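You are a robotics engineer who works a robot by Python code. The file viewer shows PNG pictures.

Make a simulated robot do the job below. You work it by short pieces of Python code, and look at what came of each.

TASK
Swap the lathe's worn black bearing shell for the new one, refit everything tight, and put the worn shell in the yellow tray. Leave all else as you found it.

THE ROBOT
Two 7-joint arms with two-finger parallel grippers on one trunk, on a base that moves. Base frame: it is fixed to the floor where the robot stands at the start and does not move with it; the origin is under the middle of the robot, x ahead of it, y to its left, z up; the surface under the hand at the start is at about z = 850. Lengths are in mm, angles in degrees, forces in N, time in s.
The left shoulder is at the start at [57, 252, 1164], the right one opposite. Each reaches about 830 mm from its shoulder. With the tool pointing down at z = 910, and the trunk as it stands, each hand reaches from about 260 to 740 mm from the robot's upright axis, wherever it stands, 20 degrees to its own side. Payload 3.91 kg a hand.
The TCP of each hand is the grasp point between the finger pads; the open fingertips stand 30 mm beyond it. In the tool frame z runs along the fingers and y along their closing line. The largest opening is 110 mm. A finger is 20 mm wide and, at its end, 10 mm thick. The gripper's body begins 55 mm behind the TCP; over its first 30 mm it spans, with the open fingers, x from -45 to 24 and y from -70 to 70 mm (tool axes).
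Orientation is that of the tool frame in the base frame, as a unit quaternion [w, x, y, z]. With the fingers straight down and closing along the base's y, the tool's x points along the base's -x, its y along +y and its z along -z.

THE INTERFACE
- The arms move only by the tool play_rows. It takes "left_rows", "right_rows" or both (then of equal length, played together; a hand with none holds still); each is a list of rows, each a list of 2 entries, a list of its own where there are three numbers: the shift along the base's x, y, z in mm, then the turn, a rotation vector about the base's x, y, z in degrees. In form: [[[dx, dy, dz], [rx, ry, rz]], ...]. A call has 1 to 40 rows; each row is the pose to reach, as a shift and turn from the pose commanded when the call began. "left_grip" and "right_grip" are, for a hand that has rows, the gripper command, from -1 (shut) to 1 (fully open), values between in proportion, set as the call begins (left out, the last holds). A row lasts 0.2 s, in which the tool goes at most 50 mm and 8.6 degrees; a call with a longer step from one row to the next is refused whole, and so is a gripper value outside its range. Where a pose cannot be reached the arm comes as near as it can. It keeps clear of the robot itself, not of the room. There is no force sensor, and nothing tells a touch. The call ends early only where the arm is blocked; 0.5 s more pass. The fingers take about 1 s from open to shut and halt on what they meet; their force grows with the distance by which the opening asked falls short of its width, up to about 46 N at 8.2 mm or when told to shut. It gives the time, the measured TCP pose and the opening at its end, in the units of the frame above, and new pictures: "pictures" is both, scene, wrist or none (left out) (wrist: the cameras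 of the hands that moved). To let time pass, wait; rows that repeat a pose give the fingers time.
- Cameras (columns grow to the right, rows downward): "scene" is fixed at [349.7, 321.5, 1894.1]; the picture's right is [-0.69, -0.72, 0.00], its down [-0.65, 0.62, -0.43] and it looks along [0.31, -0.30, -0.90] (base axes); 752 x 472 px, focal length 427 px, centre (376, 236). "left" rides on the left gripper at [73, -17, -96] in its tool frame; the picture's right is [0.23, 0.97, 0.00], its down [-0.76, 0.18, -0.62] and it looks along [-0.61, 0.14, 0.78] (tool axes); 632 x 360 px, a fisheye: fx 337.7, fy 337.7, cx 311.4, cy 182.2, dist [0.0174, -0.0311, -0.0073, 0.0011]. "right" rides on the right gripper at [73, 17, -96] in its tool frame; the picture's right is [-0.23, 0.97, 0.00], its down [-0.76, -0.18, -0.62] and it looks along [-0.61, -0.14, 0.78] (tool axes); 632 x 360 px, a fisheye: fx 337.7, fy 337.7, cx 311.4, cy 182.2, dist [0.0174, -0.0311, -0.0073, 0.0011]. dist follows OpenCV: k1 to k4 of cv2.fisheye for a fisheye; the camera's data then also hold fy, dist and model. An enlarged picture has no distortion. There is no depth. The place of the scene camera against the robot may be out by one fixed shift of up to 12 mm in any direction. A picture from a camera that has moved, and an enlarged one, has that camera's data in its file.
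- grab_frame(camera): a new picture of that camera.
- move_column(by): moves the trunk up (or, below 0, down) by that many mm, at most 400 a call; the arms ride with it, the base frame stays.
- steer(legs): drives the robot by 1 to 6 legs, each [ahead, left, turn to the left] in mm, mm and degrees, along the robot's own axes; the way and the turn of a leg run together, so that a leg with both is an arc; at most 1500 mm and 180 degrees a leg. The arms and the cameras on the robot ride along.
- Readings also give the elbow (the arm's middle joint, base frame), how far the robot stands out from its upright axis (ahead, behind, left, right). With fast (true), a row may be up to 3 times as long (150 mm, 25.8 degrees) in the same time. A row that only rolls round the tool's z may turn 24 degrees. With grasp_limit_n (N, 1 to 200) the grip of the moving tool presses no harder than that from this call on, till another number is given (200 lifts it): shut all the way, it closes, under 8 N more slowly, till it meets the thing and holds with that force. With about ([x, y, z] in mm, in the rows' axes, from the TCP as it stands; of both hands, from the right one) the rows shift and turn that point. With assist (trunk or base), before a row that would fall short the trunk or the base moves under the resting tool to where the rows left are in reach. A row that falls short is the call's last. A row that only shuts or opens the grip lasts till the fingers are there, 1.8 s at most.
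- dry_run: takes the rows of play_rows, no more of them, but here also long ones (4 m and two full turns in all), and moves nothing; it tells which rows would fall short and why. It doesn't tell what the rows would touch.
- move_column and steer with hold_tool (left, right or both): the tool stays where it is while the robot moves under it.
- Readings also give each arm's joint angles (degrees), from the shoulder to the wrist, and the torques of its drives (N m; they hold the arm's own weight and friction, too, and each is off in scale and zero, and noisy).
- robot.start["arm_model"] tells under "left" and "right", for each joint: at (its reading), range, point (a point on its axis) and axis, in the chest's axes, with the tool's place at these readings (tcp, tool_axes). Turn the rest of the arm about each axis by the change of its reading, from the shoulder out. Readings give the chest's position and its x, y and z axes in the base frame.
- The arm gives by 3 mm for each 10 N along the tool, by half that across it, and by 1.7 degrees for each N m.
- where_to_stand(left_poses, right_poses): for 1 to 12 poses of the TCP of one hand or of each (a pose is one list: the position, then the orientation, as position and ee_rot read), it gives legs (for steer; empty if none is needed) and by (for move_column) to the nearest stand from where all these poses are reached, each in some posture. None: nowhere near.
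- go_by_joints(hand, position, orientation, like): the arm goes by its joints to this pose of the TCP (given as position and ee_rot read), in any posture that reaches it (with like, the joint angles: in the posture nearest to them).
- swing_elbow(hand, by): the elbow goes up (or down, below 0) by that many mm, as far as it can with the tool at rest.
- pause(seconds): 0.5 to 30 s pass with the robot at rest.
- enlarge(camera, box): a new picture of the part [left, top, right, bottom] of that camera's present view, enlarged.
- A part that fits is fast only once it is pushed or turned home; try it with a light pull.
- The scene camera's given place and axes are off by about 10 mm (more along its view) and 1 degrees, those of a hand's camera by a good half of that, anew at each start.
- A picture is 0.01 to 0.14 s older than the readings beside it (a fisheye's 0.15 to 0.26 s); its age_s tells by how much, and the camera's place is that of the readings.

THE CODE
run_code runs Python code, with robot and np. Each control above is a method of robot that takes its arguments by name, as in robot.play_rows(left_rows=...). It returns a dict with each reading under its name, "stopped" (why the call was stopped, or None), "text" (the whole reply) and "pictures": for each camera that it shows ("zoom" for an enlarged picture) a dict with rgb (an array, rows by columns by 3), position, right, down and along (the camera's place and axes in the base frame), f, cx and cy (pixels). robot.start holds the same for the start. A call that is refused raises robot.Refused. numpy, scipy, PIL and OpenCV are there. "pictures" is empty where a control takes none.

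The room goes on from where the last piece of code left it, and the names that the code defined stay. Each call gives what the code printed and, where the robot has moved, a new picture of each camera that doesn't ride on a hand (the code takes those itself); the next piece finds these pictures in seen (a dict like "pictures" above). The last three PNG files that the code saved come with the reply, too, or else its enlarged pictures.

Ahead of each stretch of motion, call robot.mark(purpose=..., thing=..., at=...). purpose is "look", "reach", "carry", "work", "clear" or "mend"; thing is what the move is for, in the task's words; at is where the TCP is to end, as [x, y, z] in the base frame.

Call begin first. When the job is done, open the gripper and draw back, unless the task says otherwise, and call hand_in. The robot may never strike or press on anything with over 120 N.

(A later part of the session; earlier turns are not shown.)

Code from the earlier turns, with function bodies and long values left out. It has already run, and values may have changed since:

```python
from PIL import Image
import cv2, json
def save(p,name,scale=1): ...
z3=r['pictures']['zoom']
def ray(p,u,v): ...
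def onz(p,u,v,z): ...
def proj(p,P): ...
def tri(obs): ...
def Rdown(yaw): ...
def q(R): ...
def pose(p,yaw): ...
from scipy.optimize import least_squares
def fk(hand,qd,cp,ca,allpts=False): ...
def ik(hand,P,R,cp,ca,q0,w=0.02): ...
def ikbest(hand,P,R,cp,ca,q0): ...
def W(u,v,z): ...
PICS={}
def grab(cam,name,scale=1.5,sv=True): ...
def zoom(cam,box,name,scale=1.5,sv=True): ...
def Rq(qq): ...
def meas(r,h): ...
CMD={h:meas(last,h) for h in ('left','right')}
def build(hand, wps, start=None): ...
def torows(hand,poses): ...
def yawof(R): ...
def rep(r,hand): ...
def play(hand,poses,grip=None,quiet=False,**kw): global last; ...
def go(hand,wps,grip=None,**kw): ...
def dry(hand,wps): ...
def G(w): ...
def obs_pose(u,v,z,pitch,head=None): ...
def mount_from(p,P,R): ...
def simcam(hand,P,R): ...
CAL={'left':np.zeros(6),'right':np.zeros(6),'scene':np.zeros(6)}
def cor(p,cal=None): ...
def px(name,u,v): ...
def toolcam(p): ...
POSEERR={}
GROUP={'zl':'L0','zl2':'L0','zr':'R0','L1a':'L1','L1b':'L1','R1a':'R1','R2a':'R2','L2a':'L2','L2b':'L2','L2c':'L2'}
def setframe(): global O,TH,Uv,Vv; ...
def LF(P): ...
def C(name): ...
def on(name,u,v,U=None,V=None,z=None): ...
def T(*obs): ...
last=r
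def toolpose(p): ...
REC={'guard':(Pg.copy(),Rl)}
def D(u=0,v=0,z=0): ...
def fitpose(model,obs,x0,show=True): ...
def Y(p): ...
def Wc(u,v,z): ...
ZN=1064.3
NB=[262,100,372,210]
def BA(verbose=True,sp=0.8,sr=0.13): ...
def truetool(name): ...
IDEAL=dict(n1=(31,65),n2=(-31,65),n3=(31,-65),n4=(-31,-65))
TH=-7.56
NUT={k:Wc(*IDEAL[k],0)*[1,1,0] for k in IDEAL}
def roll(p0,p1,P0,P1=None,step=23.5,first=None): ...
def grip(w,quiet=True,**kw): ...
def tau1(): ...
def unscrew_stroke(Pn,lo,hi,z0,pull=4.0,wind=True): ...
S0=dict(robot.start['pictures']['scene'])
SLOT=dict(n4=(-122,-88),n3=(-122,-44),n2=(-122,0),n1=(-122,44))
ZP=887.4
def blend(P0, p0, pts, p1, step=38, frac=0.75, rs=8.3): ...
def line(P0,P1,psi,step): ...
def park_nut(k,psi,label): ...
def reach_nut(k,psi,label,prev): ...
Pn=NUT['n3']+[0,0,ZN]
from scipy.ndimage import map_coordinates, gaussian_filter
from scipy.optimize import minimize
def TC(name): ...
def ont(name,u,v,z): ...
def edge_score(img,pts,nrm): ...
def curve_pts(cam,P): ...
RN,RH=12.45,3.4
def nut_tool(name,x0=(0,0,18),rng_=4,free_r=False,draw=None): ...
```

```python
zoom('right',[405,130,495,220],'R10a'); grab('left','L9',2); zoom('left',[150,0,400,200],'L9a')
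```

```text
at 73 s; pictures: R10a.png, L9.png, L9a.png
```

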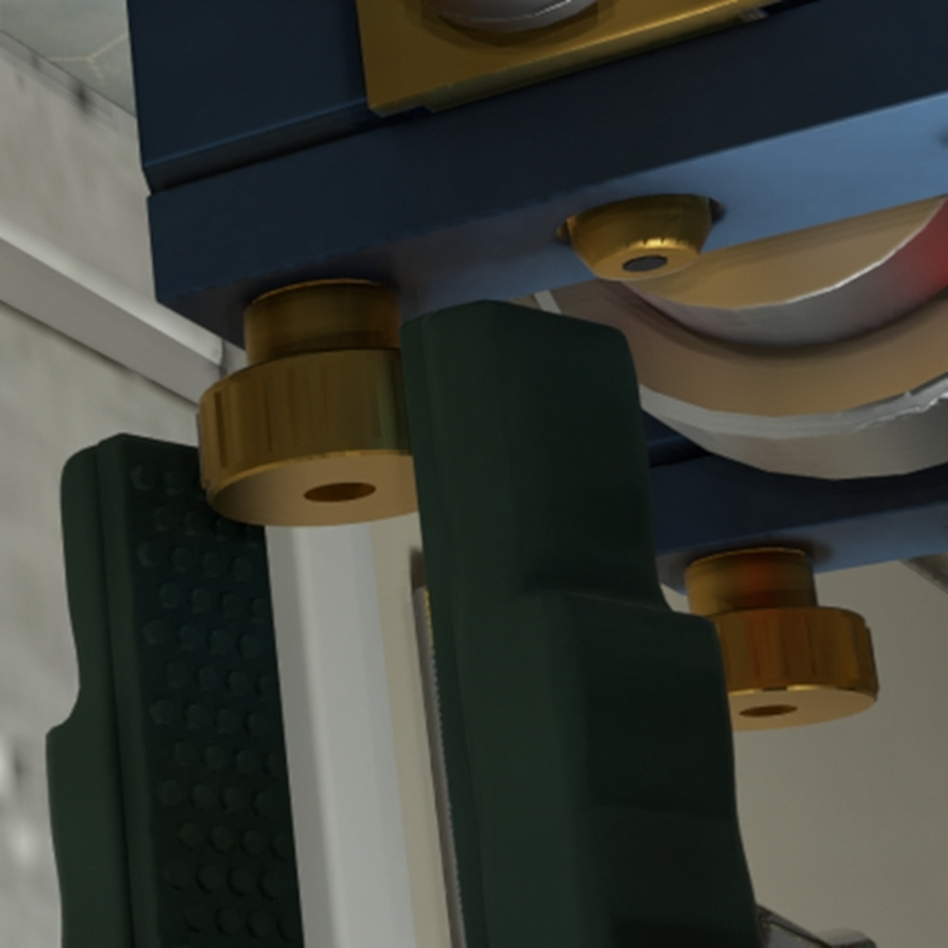

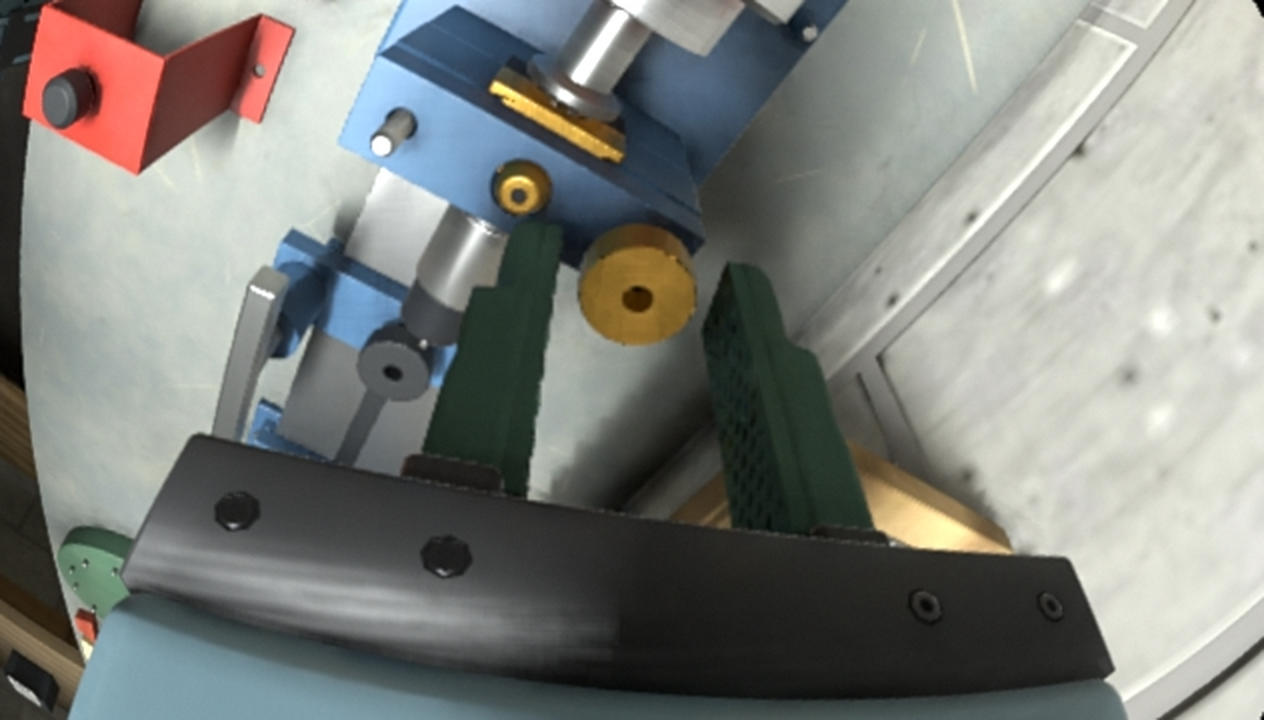

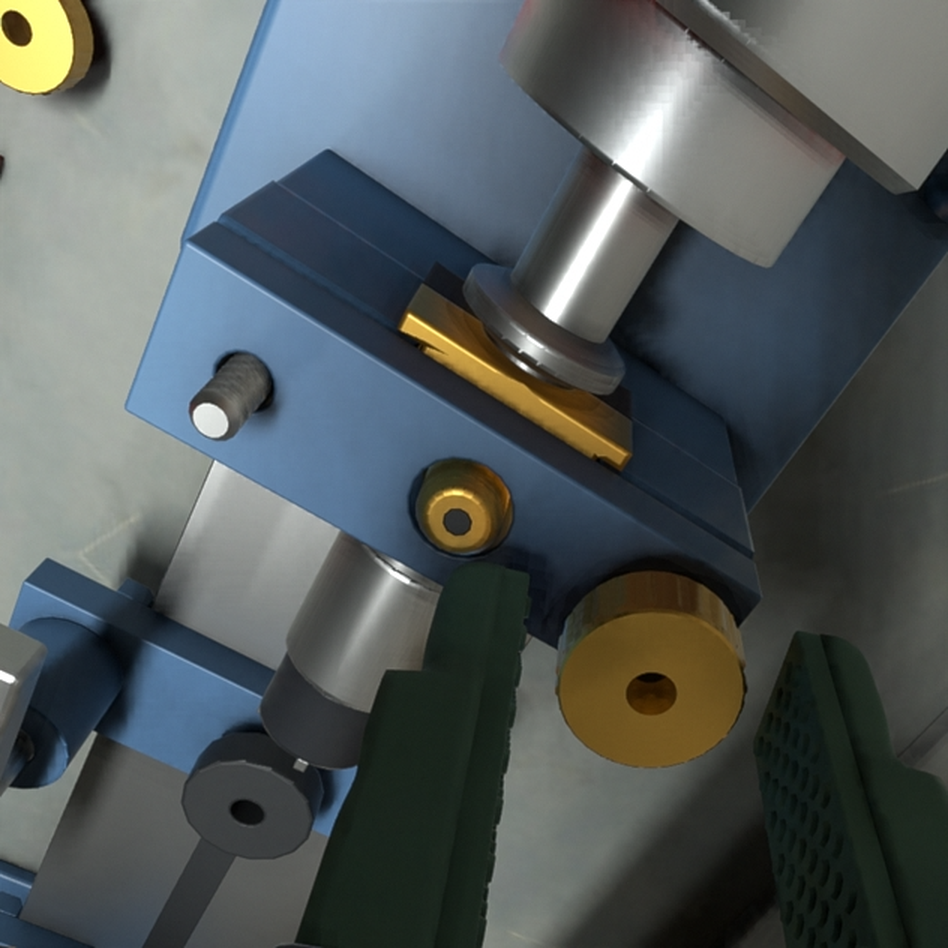

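```python
def pnp(obs,sr=0.15,sp=3,show=True):
    # obs: list of (name,(U,V,z),u,v), all of one hand pose; stores POSEERR for their group
    n0=obs[0][0]; cam=PICS[n0]['cam']
    def f(e):
        c=dict(CAL); c[cam]=CAL[cam]+e
        return np.r_[np.concatenate([proj(cor(PICS[n],c),W(*X))-np.array(px(n,u,v)) for n,X,u,v in obs]),e[:3]/sp,e[3:]/sr]
    s=least_squares(f,np.zeros(6),loss='soft_l1',f_scale=1.5)
    for n,*_ in obs: POSEERR[GROUP.get(n,n)]=s.x
    if show: print('res',s.fun[:-6].round(1),'e',s.x)
    return s.x
pnp([('L9a',(31,-65,1046.45),651,694),('L9a',(0,-65,1030.55),457,521),('L9a',(-42.5,-76.5,1026.3),125,408),('L9a',(-42.5,-53.2,1026.3),187,243),('L9a',(42.5,-53.2,1026.3),761,596),('L9a',(-42.4,-53,951),329,149)])
P,R=truetool('L9a'); print(P,P-CMD['left'][0],LF(P),yawof(R),R.as_matrix()[:2,2]*57.3,R.inv().apply(W(31,-65,1046.45)-P))
print('stud',on('L9a',210,420,V=-65))
pnp([('R10a',(31,-65,1046.45),340,492),('R10a',(0,-65,1030.55),645,264),('R10a',(31,65,1046.45),768,711)])
for sx in (1,-1):
  for sy in (1,-1): print(sx,sy,(proj(C('R10a'),P+R.apply([9.7*sx,sy*18,30]))+.5)*1.5)
```

```text
res [-0.1 -0.1 -0.1  0.6  0.9  0.2 -0.1 -1.1 -0.4  0.8 -0.2 -0.5] e [ 0.04  2.34 -2.81  0.03 -0.05  0.12]
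[ 682.01   63.56 1067.71] [ 0.99 -0.53  3.91] [  31.28  -65.7  1067.71] -77.76080151513507 [-0.33  0.13] [ 0.67  0.08 21.27]
stud [ -30.98  -65.   1040.43]
res [-0.1  0.3 -0.1 -0.1  0.2 -0.1] e [-0.78  0.21 -0.6   0.01  0.04 -0.05]
1 1 [264.11 470.84]
1 -1 [546.03 370.41]
-1 1 [125.46 444.42]
-1 -1 [399.81 338.06]
at 73 s; pictures: none, as the robot has not moved
```

```python
RN,RH=12.1,3.35
DZ={'n4':0,'n3':-2.2}
NUT['n3']=NUT['n3']+Y(-70).apply([1.2,-0.2,0])*[1,1,0]
def nutcheck(tag='N'):
    zoom('left',NB,tag,sv=False); x,f=nut_tool(tag,(0,0,18),free_r=True)
    k=RN/x[3]; o=TC(tag)['position']; X=o+(x[:3]-o)*k
    print('   nut in tool at z=18:',x[:2],'r',x[3:].round(2),'score',f,' by size',X); return x[:3],X
def unscrew(k,label,first_lo,lo,hi,nstrokes):
    Pn=NUT[k]+[0,0,ZN+DZ[k]]; tot=0
    for i in range(nstrokes+1):
        l=first_lo if i==0 else lo; pull=4.0 if i>=nstrokes-1 else 0.0; z0=tot/360-0.3; rise=(hi-l)/360
        robot.mark(purpose='work',thing=label,at=(Pn+[0,0,z0+rise+pull]).round().tolist())
        if i==0: play('left',[(Pn+[0,0,z0],Y(l))],grip=-1,quiet=True)
        else:
            grip(33); play('left',roll(hi,l,CMD['left'][0],Pn+[0,0,z0]),quiet=True)
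            if i in (1,nstrokes-1): nutcheck()
            grip(None)
        if last['stopped'] or not 20<last['left_grip_width']<26: rep(last,'left'); return False
        t0=tau1()
        play('left',roll(l,hi,Pn+[0,0,z0],Pn+[0,0,z0+rise+pull],first=[6,12] if i==0 else [12]),quiet=True); tot+=hi-l
        print(f'stroke {i} tot {tot} tau1 {t0}->{tau1()} ez {last["left_position"][2]-CMD["left"][0][2]:.1f} w {last["left_grip_width"]} yaw {yawof(meas(last,"left")[1])-TH:.1f}',last['stopped'])
        if last['stopped']: return False
        if pull and tau1()-t0<2.2 and last["left_position"][2]-CMD["left"][0][2]>-2.4: return True
    return False
ok=unscrew('n3','far right cap nut',-70,-160,105,6); print(ok)
zoom('right',[405,130,495,220],'R10a'); nutcheck('N5'); save(PICS['N5'],'N5.png')
```

```text
stroke 0 tot 175 tau1 18.69->18.38 ez 1.3 w 22.3 yaw 105.2 None
   nut in tool at z=18: [-1.14  2.41] r [12.36  3.42] score -4.56  by size [ 0.45  1.92 15.58]
stroke 1 tot 440 tau1 19.9->20.75 ez 0.6 w 22.3 yaw 105.3 None
stroke 2 tot 705 tau1 20.23->20.75 ez -0.8 w 22.3 yaw 105.1 None
stroke 3 tot 970 tau1 19.93->21.19 ez -0.4 w 22.3 yaw 105.1 None
stroke 4 tot 1235 tau1 20.2->21.63 ez -0.4 w 22.0 yaw 105.3 None
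   nut in tool at z=18: [-1.28  1.89] r [12.38  3.43] score -4.27  by size [ 0.43  1.38 15.4 ]
stroke 5 tot 1500 tau1 19.81->20.43 ez -1.0 w 22.1 yaw 104.9 None
True
   nut in tool at z=18: [-1.13  0.44] r [12.33  3.44] score -3.4  by size [ 0.28  0.04 15.86]
at 110 s; pictures: scene, R10a.png, N5.png
```

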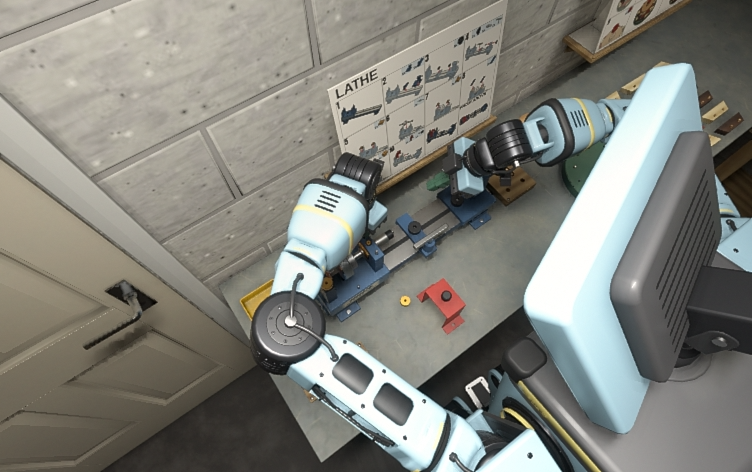

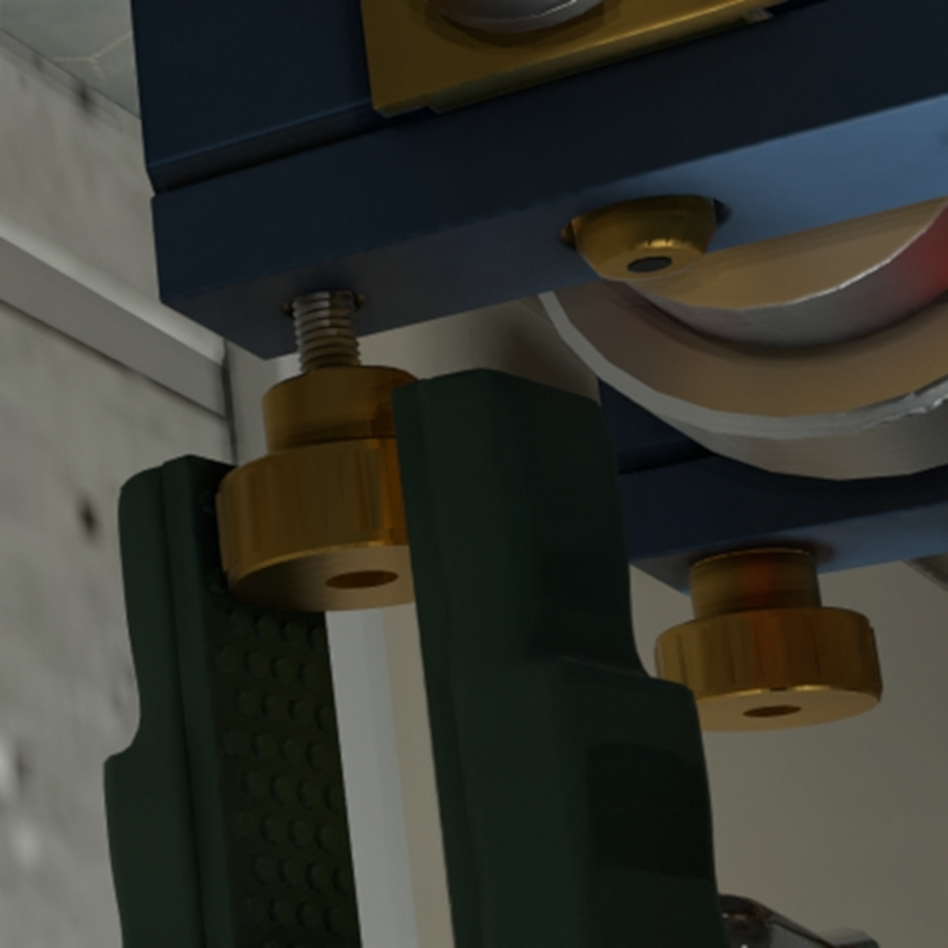

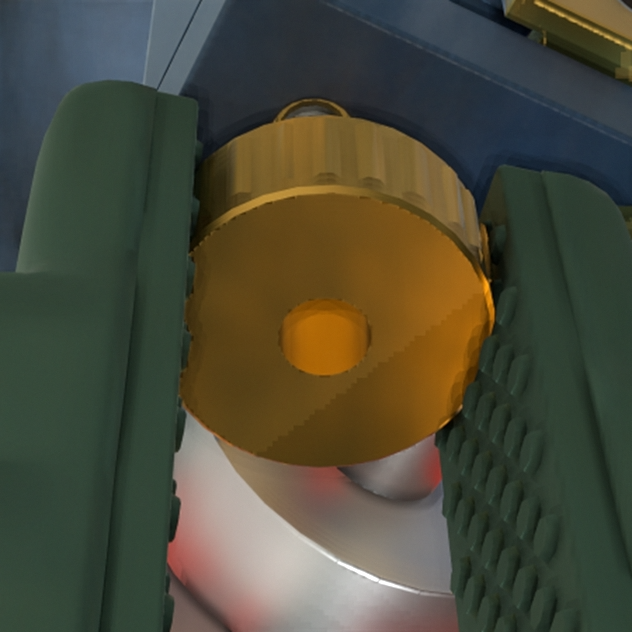

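```python
NUT['n3']=Wc(*IDEAL['n3'],0)*[1,1,0]+[0.3,-0.4,0]; DZ.update(n3=0,n2=0,n1=0)
def park_nut(k,psi,label,depth):
    Pc=CMD['left'][0]; up=Pc*[1,1,0]+[0,0,1094]; tgt=Wc(*SLOT[k],0)*[1,1,0]+[0,0,ZP-17.7+depth]
    poses=line(Pc,up-[0,0,8],psi,8)
    poses+=blend(up-[0,0,8],psi,[up+[0,0,8],tgt*[1,1,0]+[0,0,1100],tgt+[0,0,14]],0,frac=0.7)
    poses+=line(tgt+[0,0,14],tgt,0,5)
    t=robot.dry_run(left_rows=torows('left',poses))['text']; print(len(poses),t)
    if 'short' in t: return False
    robot.mark(purpose='carry',thing=label,at=tgt.round().tolist())
    play('left',poses); REC[k]=tgt+[0,0,17.7-depth]; return not last['stopped']
if park_nut('n3',105,'far right cap nut',15.9):
    reach_nut('n2',-100,'near left cap nut','far right cap nut')
    Pn=NUT['n2']+[0,0,ZN]
    print(robot.dry_run(left_rows=torows('left',roll(-100,112,Pn)+roll(112,-215,Pn)))['text'])
    last=robot.pause(seconds=0.5); nutcheck('N6'); save(PICS['N6'],'N6.png')
```

```text
25 every row is in reach
t=115.5 left P=[531.2 106.1 885.4] err=[-0.92  1.07 -0.2 ] rot_err=[0.12 0.11 0.22] yaw=-7.3 w=22.1 stopped=None
   q=[  97.   38. -116.  116.   73.  -66.   85.] tau=[16.18, 0.41, 6.23, 1.31, -0.2, 0.11, 0.04]
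18 every row is in reach
t=120.1 left P=[ 637.1  200.3 1063.6] err=[ 0.43 -0.81 -0.2 ] rot_err=[-0.14  0.18 -0.26] yaw=-107.8 w=34.9 stopped=None
   q=[ 116.   53. -105.  108.   97.  -84.  -46.] tau=[16.03, -1.06, 7.48, -0.98, -0.11, -0.02, 0.04]
every row is in reach
   nut in tool at z=18: [-0.32 -0.15] r [12.04  3.35] score -3.72  by size [-0.67 -0.05 18.54]
at 121 s; pictures: scene, N6.png
```

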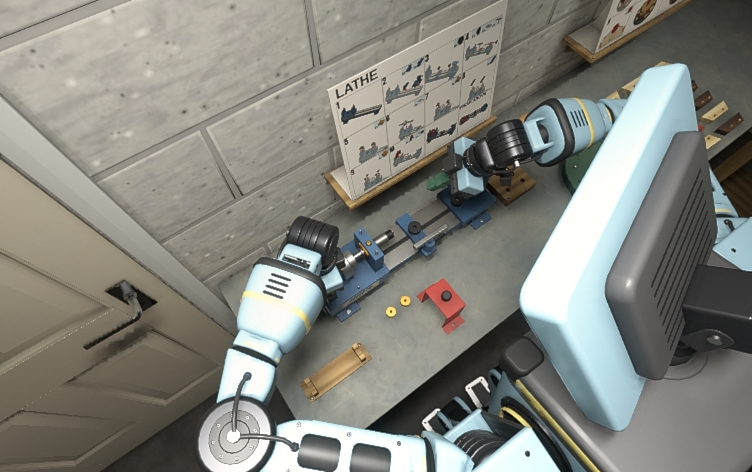

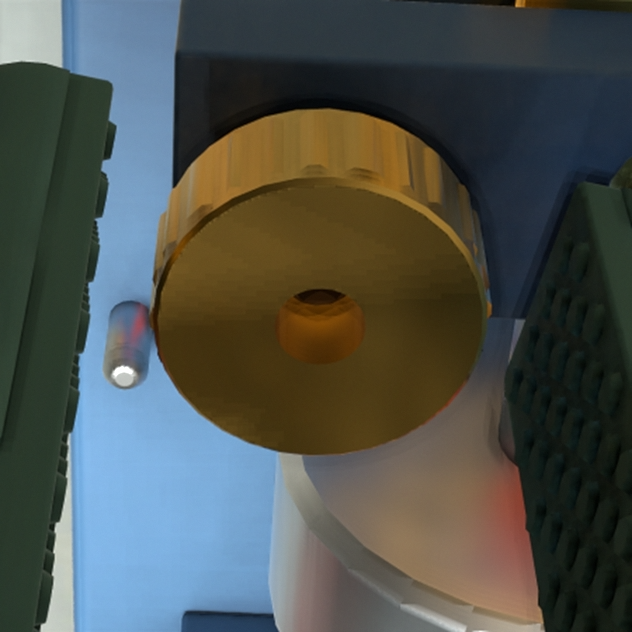

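```python
ok=unscrew('n2','near left cap nut',-100,-215,110,5); print(ok)
x,X=nutcheck('N5'); save(PICS['N5'],'N5.png')
if ok and 16<X[2]<20 and park_nut('n2',110,'near left cap nut',0.5*(X[2]+17.7)):
    reach_nut('n1',-95,'far left cap nut','near left cap nut')
    Pn=NUT['n1']+[0,0,ZN]
    print(robot.dry_run(left_rows=torows('left',roll(-95,118,Pn)+roll(118,-207,Pn)))['text'])
    last=robot.pause(seconds=0.5); nutcheck('N6'); save(PICS['N6'],'N6.png')
```

```text
stroke 0 tot 210 tau1 16.19->16.71 ez 0.5 w 23.4 yaw 110.2 None
   nut in tool at z=18: [0.41 0.51] r [12.09  3.38] score -4.69  by size [ 0.35  0.53 18.09]
stroke 1 tot 535 tau1 16.41->16.86 ez -0.7 w 22.3 yaw 110.2 None
stroke 2 tot 860 tau1 15.73->16.74 ez 0.6 w 22.3 yaw 110.1 None
stroke 3 tot 1185 tau1 16.11->16.13 ez -0.3 w 22.1 yaw 110.3 None
   nut in tool at z=18: [ 0.06 -0.65] r [12.09  3.38] score -4.81  by size [-0.02 -0.63 18.13]
stroke 4 tot 1510 tau1 16.29->17.12 ez 0.5 w 23.4 yaw 109.9 None
True
   nut in tool at z=18: [ 0.06 -0.08] r [12.12  3.37] score -4.22  by size [ 0.19 -0.11 17.8 ]
24 every row is in reach
t=160.3 left P=[537.3 149.6 887.9] err=[-0.61  0.95  0.45] rot_err=[-0.12 -0.11  0.11] yaw=-7.5 w=23.4 stopped=None
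   q=[ 100.   45. -119.  119.   73.  -64.   80.] tau=[14.69, 0.7, 5.98, 0.92, -0.07, 0.0, -0.04]
17 every row is in reach
t=164.8 left P=[ 699.2  194.5 1062.7] err=[ 1.07  1.54 -1.1 ] rot_err=[-0.02 -0.16 -0.1 ] yaw=-102.7 w=35.2 stopped=None
   q=[ 116.   45. -108.   92.   99.  -82.  -49.] tau=[18.37, -1.85, 7.41, -1.62, -0.12, -0.16, -0.05]
every row is in reach
   nut in tool at z=18: [-0.75 -0.41] r [12.17  3.37] score -3.83  by size [-0.31 -0.53 17.32]
at 165 s; pictures: scene, N5.png, N6.png
```

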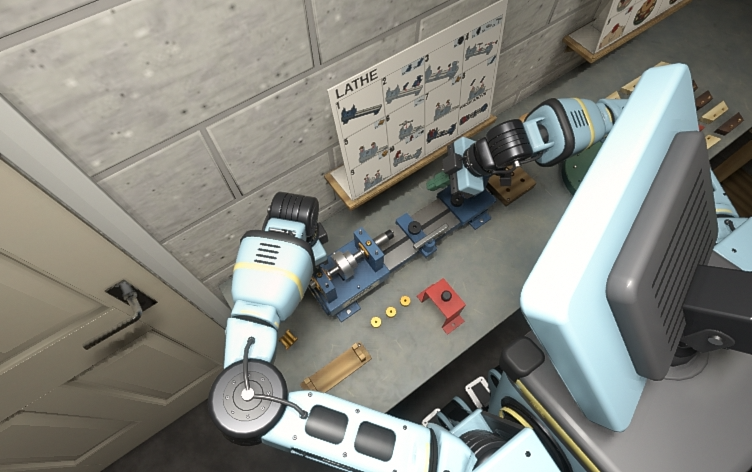

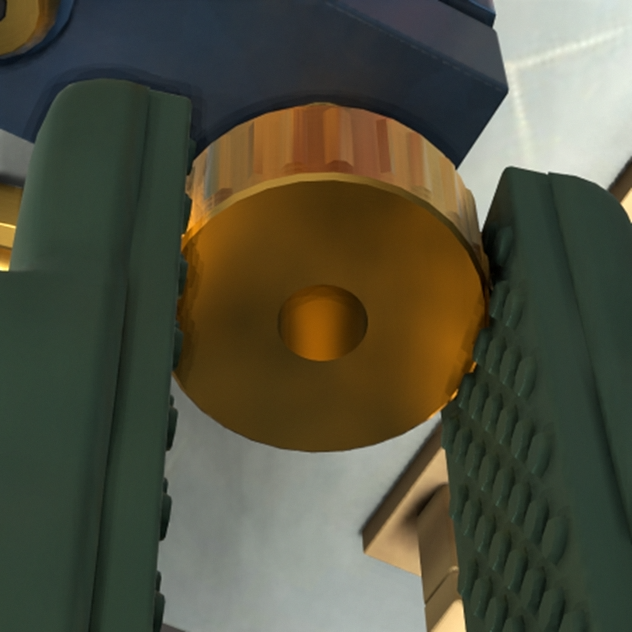

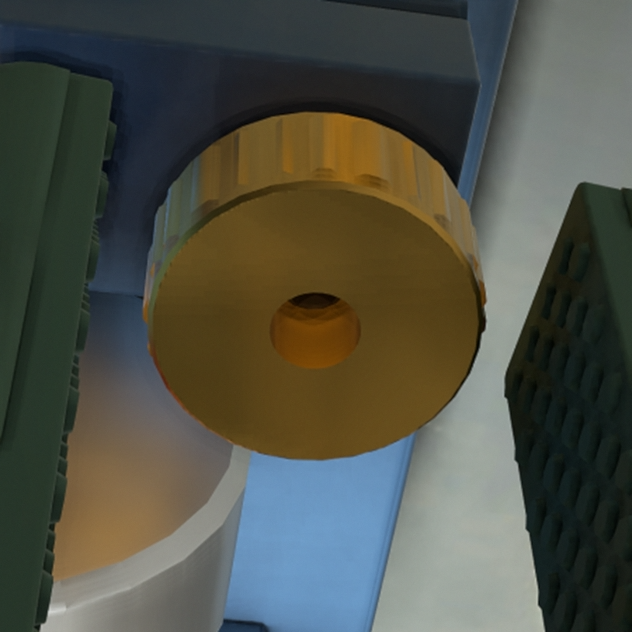

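```python
SLOT['n1']=(-114,44)
ok=unscrew('n1','far left cap nut',-95,-207,117,5); print(ok)
x,X=nutcheck('N5')
if ok and 16<X[2]<20: park_nut('n1',117,'far left cap nut',0.5*(X[2]+17.7))
last=robot.pause(seconds=0.5); grab('left','L10'); zoom('left',[380,0,632,240],'L10a')
```

```text
stroke 0 tot 212 tau1 19.02->19.67 ez -1.4 w 23.5 yaw 116.9 None
   nut in tool at z=18: [-0.3  -0.18] r [12.02  3.36] score -3.87  by size [-0.82 -0.04 18.8 ]
stroke 1 tot 536 tau1 18.4->19.05 ez -0.3 w 22.1 yaw 117.1 None
stroke 2 tot 860 tau1 18.53->17.93 ez 1.2 w 22.2 yaw 117.1 None
stroke 3 tot 1184 tau1 18.63->19.52 ez -0.6 w 21.9 yaw 117.5 None
   nut in tool at z=18: [-0.37 -0.31] r [12.06  3.37] score -4.17  by size [-0.63 -0.24 18.41]
stroke 4 tot 1508 tau1 18.8->19.01 ez 1.7 w 23.4 yaw 117.0 None
True
   nut in tool at z=18: [-0.22 -0.16] r [12.04  3.34] score -4.48  by size [-0.63 -0.05 18.62]
26 every row is in reach
t=205.6 left P=[551.5 192.  887.9] err=[-0.13  0.78  0.04] rot_err=[0.01 0.11 0.34] yaw=-7.2 w=23.4 stopped=None
   q=[ 104.   50. -124.  118.   75.  -61.   73.] tau=[13.35, -0.77, 5.91, 0.38, -0.03, 0.1, -0.03]
at 206 s; pictures: scene, L10.png, L10a.png
```

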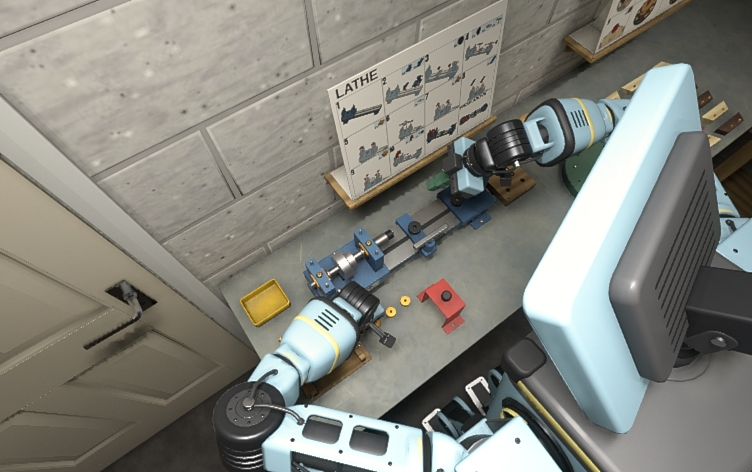

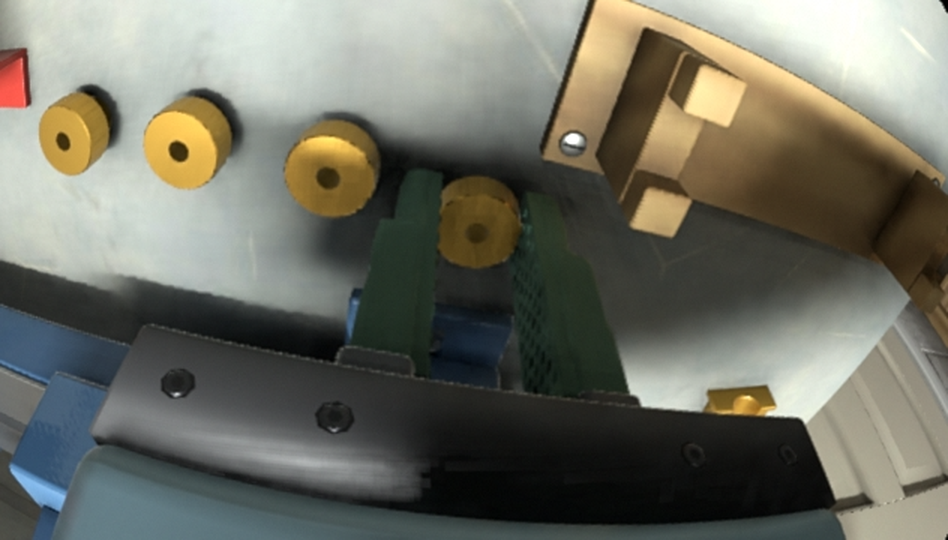

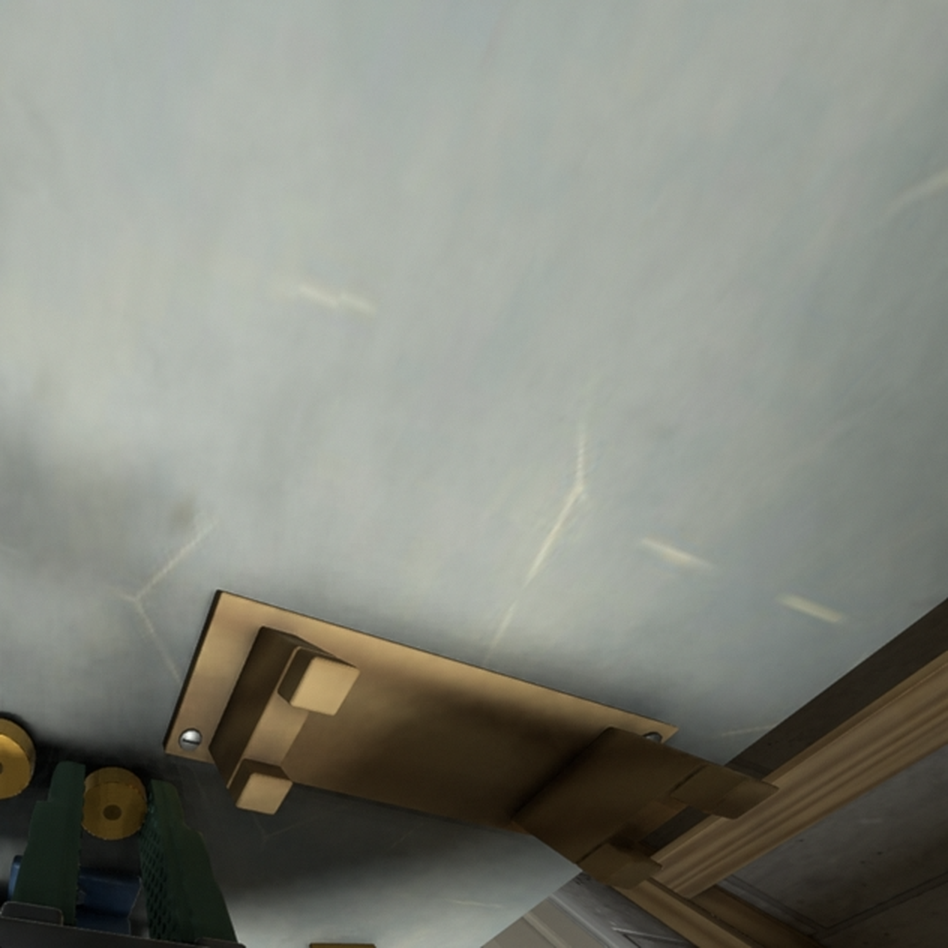

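```python
zoom('left',[355,0,505,165],'L10b')
print('R near horn',T(('z3',547,298),('L10a',325,685)),'R far horn',T(('z3',524,266),('L10a',262,795)))
print('plate corners',T(('z3',578,304),('L10a',220,592)),T(('z3',540,248),('L10a',166,750)),T(('z3',381,448),('L10a',678,727)))
im=Image.fromarray(z3['rgb']).crop((330,235,600,460)).resize((1080,900),Image.LANCZOS); im.save('cr.png')
```

```text
R near horn (array([-174.5 ,   77.  ,  894.96]), [0.11, 0.11]) R far horn (array([-145.79,   77.19,  894.86]), [1.1, 1.1])
plate corners (array([-184.21,   57.82,  852.99]), [0.38, 0.38]) (array([-135.71,   57.62,  857.3 ]), [0.06, 0.06]) (array([-184.62,  226.9 ,  855.97]), [0.5, 0.5])
at 206 s; pictures: L10b.png, cr.png
```

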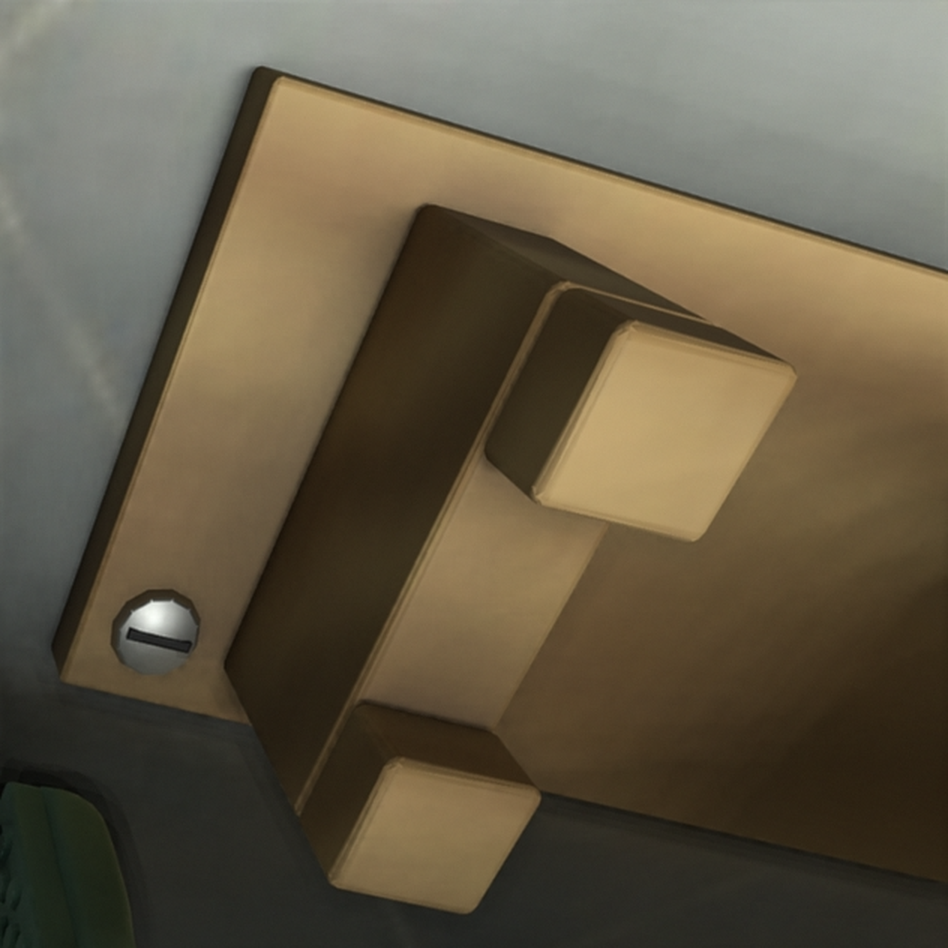

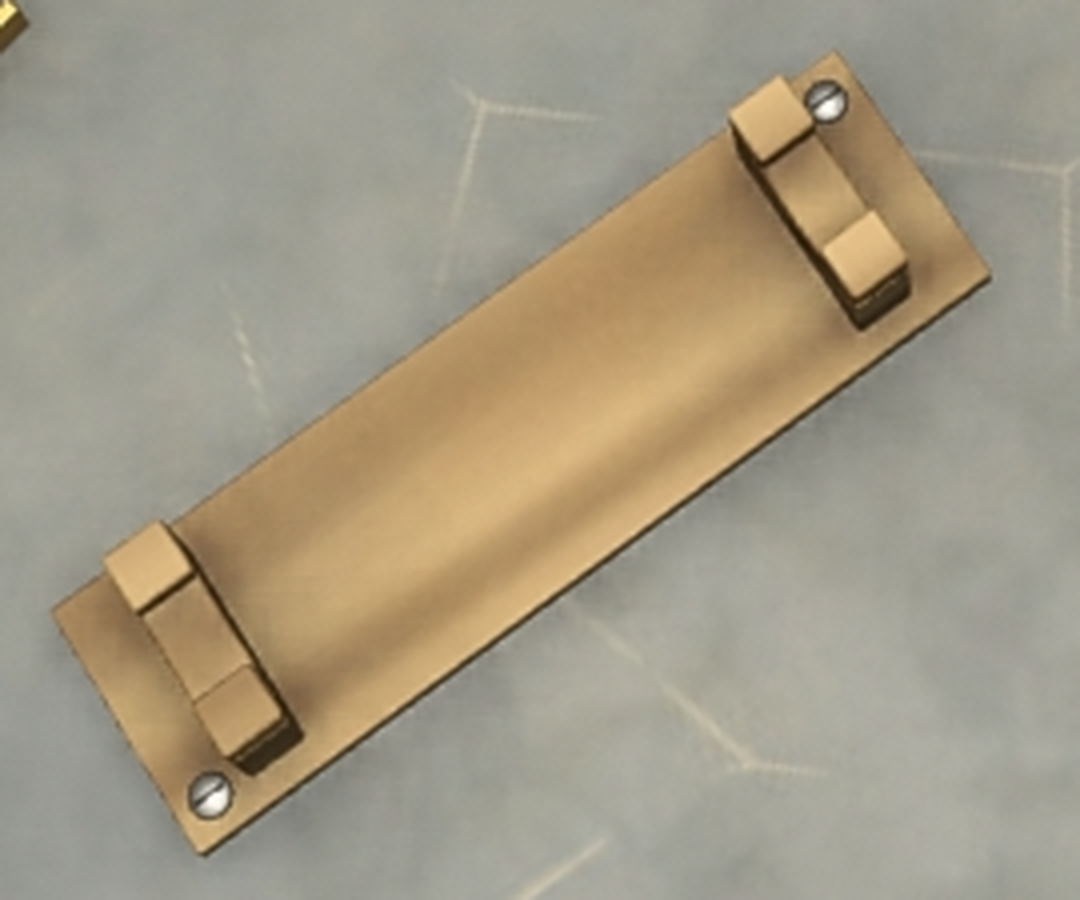

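```python
def pause(): 
    global last; last=robot.pause(seconds=0.5)
def transit(tgt,psi0,psi1,ztop,purpose,label,lift=20,down=18,lift_step=12,down_step=9,frac=0.85,via=None,step=38,rs=8.3,run=True,**kw):
    Pc=CMD['left'][0]; tgt=np.array(tgt,float)
    poses=line(Pc,Pc+[0,0,lift],psi0,lift_step) if lift else []
    pts=[Pc*[1,1,0]+[0,0,max(ztop,Pc[2]+lift+1)]]+(via or [])+[tgt*[1,1,0]+[0,0,max(ztop,tgt[2]+down+1)],tgt+[0,0,down]]
    poses+=blend(Pc+[0,0,lift],psi0,pts,psi1,frac=frac,step=step,rs=rs)
    if down: poses+=line(tgt+[0,0,down],tgt,psi1,down_step)
    rows=torows('left',poses)
    t=robot.dry_run(left_rows=rows)['text']
    if 'short' in t or not run: print(len(poses),t); return False
    robot.mark(purpose=purpose,thing=label,at=tgt.round().tolist())
    play('left',poses,**kw); return not last['stopped']
def release(w,label):
    robot.mark(purpose='clear',thing=label,at=(CMD['left'][0]+[0,0,20]).round().tolist()); grip(w)
OFF=np.array([0.8,0.2,0.2])
release(35,'far left cap nut')
CAP={'L':Wc(0,65,1048),'R':Wc(0,-65,1048)}
transit(CAP['L'],0,0,1095,'reach','left bearing cap')
pause(); zoom('left',[225,10,405,225],'C1'); zoom('right',[440,130,540,230],'C1r')
```

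```text
t=209.9 left P=[ 667.9  196.3 1046.8] err=[ 0.5  -0.73 -1.  ] rot_err=[ 0.12  0.11 -0.24] yaw=-7.8 w=35.0 stopped=None
   q=[ 118.   48. -113.  100.   99.  -78.   50.] tau=[18.0, -1.27, 7.25, -1.4, -0.09, 0.02, 0.03]
at 210 s; pictures: scene, C1.png, C1r.png
```

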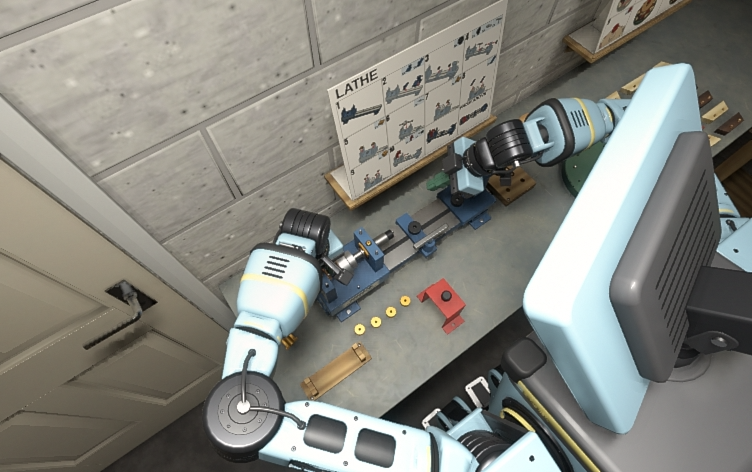

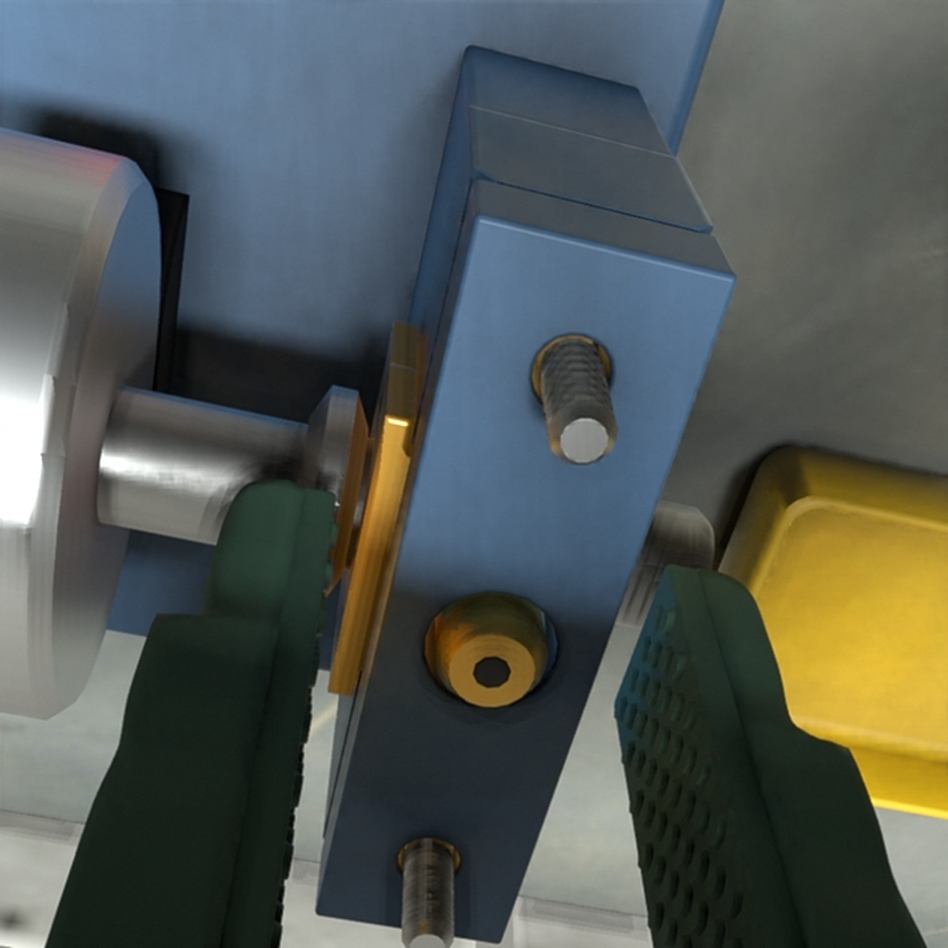

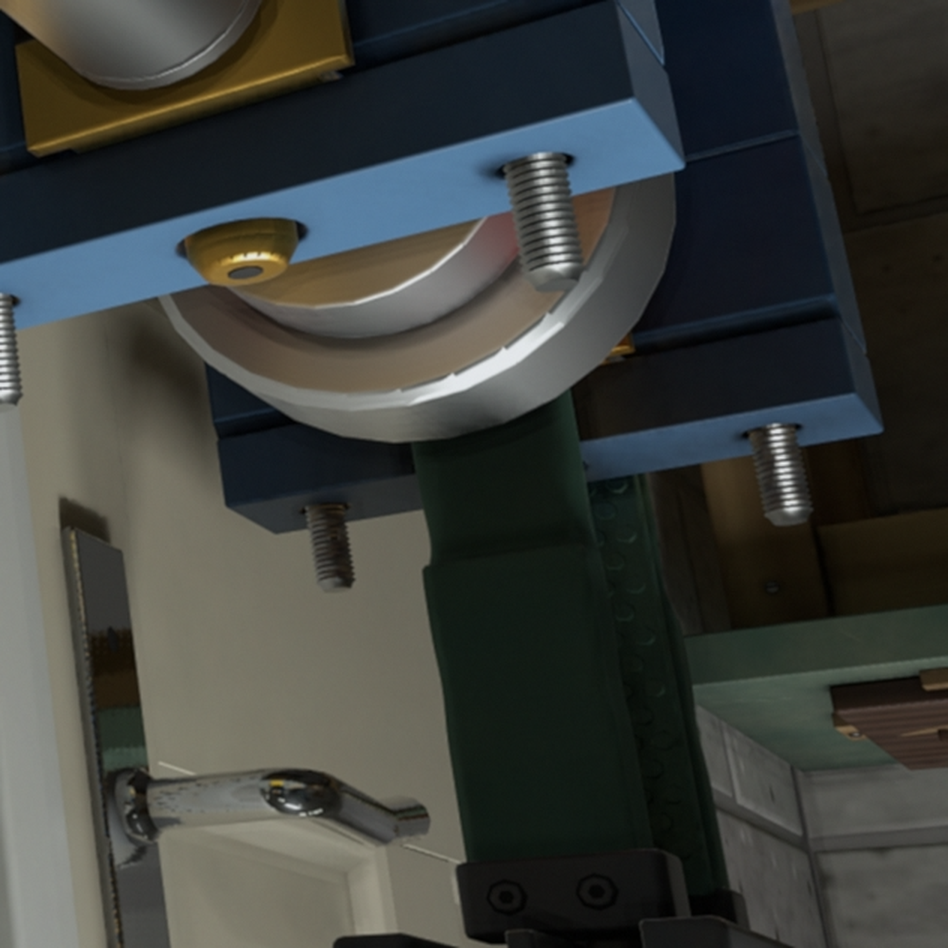

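```python
pnp([('C1',(-42.4,53.3,1026.3),477,217),('C1',(-42.4,76.7,1026.3),736,277),('C1',(42.4,53.3,1026.3),317,915),('C1',(42.4,76.7,1026.3),500,943),('C1',(0,65,1030.6),491,672),('C1',(-31,65,1040.4),584,440),('C1',(-42.4,53.3,951),467,46)])
P,R=truetool('C1'); print(P-CMD['left'][0],LF(P),yawof(R)-TH,R.as_matrix()[:2,2]*57.3)
print([on('C1',*uv,z=1026.3) for uv in [(477,217),(736,277),(317,915),(500,943),(531,375),(613,378),(424,650),(557,655)]])
print('collar',on('C1',328,387,z=1003),on('C1',358,391,z=1003),'pulley face',on('C1',120,388,z=1002),on('C1',100,522,z=1007))
```

```text
res [-0.   0.  -0.2  1.3 -0.4 -0.5  0.1  0.4  0.6  0.5  0.1 -1.5 -0.1 -0.4] e [-0.01  0.06 -0.84  0.01 -0.03  0.03]
[ 0.88 -0.52 -0.43] [   0.17   64.3  1047.37] -0.3643152550298687 [-0.19  0.18]
[array([ -42.41,   53.31, 1026.3 ]), array([ -42.57,   76.68, 1026.3 ]), array([  42.52,   53.41, 1026.3 ]), array([  42.31,   76.66, 1026.3 ]), array([ -29.96,   61.41, 1026.3 ]), array([ -31.36,   68.84, 1026.3 ]), array([   1.57,   58.13, 1026.3 ]), array([  -0.93,   72.01, 1026.3 ])]
collar [ -14.9    43.43 1003.  ] [ -15.18   46.74 1003.  ] pulley face [  -9.23   20.95 1002.  ] [   5.09   20.67 1007.  ]
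at 210 s; pictures: none, as the robot has not moved
```

```python
CB=[225,10,405,225]
Pg=CAP['L']+D(0,0.5,0.3)
robot.mark(purpose='reach',thing='left bearing cap',at=Pg.round().tolist())
play('left',[(Pg,Y(0.3))],grip=-1); REC['capL']=(Pg,0.3)
zoom('left',CB,'capL_g',sv=False)
CAPP={'L':Wc(-195,-4,882.9),'R':Wc(-195,-48,882.9)}
if 19<last['left_grip_width']<25:
    robot.mark(purpose='carry',thing='left bearing cap',at=CAPP['L'].round().tolist())
    play('left',line(Pg,Pg+[0,0,32],0.3,6.5))
    zoom('left',CB,'capL_up',sv=False); zoom('right',[440,130,540,230],'C2r')
    Image.fromarray(np.hstack([PICS[k]['rgb'] for k in ('capL_g','capL_up')])).save('cmp.png')
```

```text
t=211.2 left P=[ 667.1  198.1 1047.3] err=[-0.37  0.57 -0.8 ] rot_err=[ 0.12  0.11 -0.08] yaw=-7.3 w=23.8 stopped=None
   q=[ 120.   48. -115.  100.  100.  -77.   50.] tau=[17.68, -1.49, 7.56, -2.4, -0.08, -0.09, -0.01]
t=212.5 left P=[ 666.7  197.8 1081.3] err=[-0.77  0.27  1.2 ] rot_err=[0.12 0.11 0.04] yaw=-7.2 w=23.8 stopped=None
   q=[ 122.   48. -113.  100.  102.  -81.   50.] tau=[17.44, -2.14, 7.91, -2.65, -0.01, -0.11, -0.01]
at 213 s; pictures: scene, C2r.png, cmp.png
```

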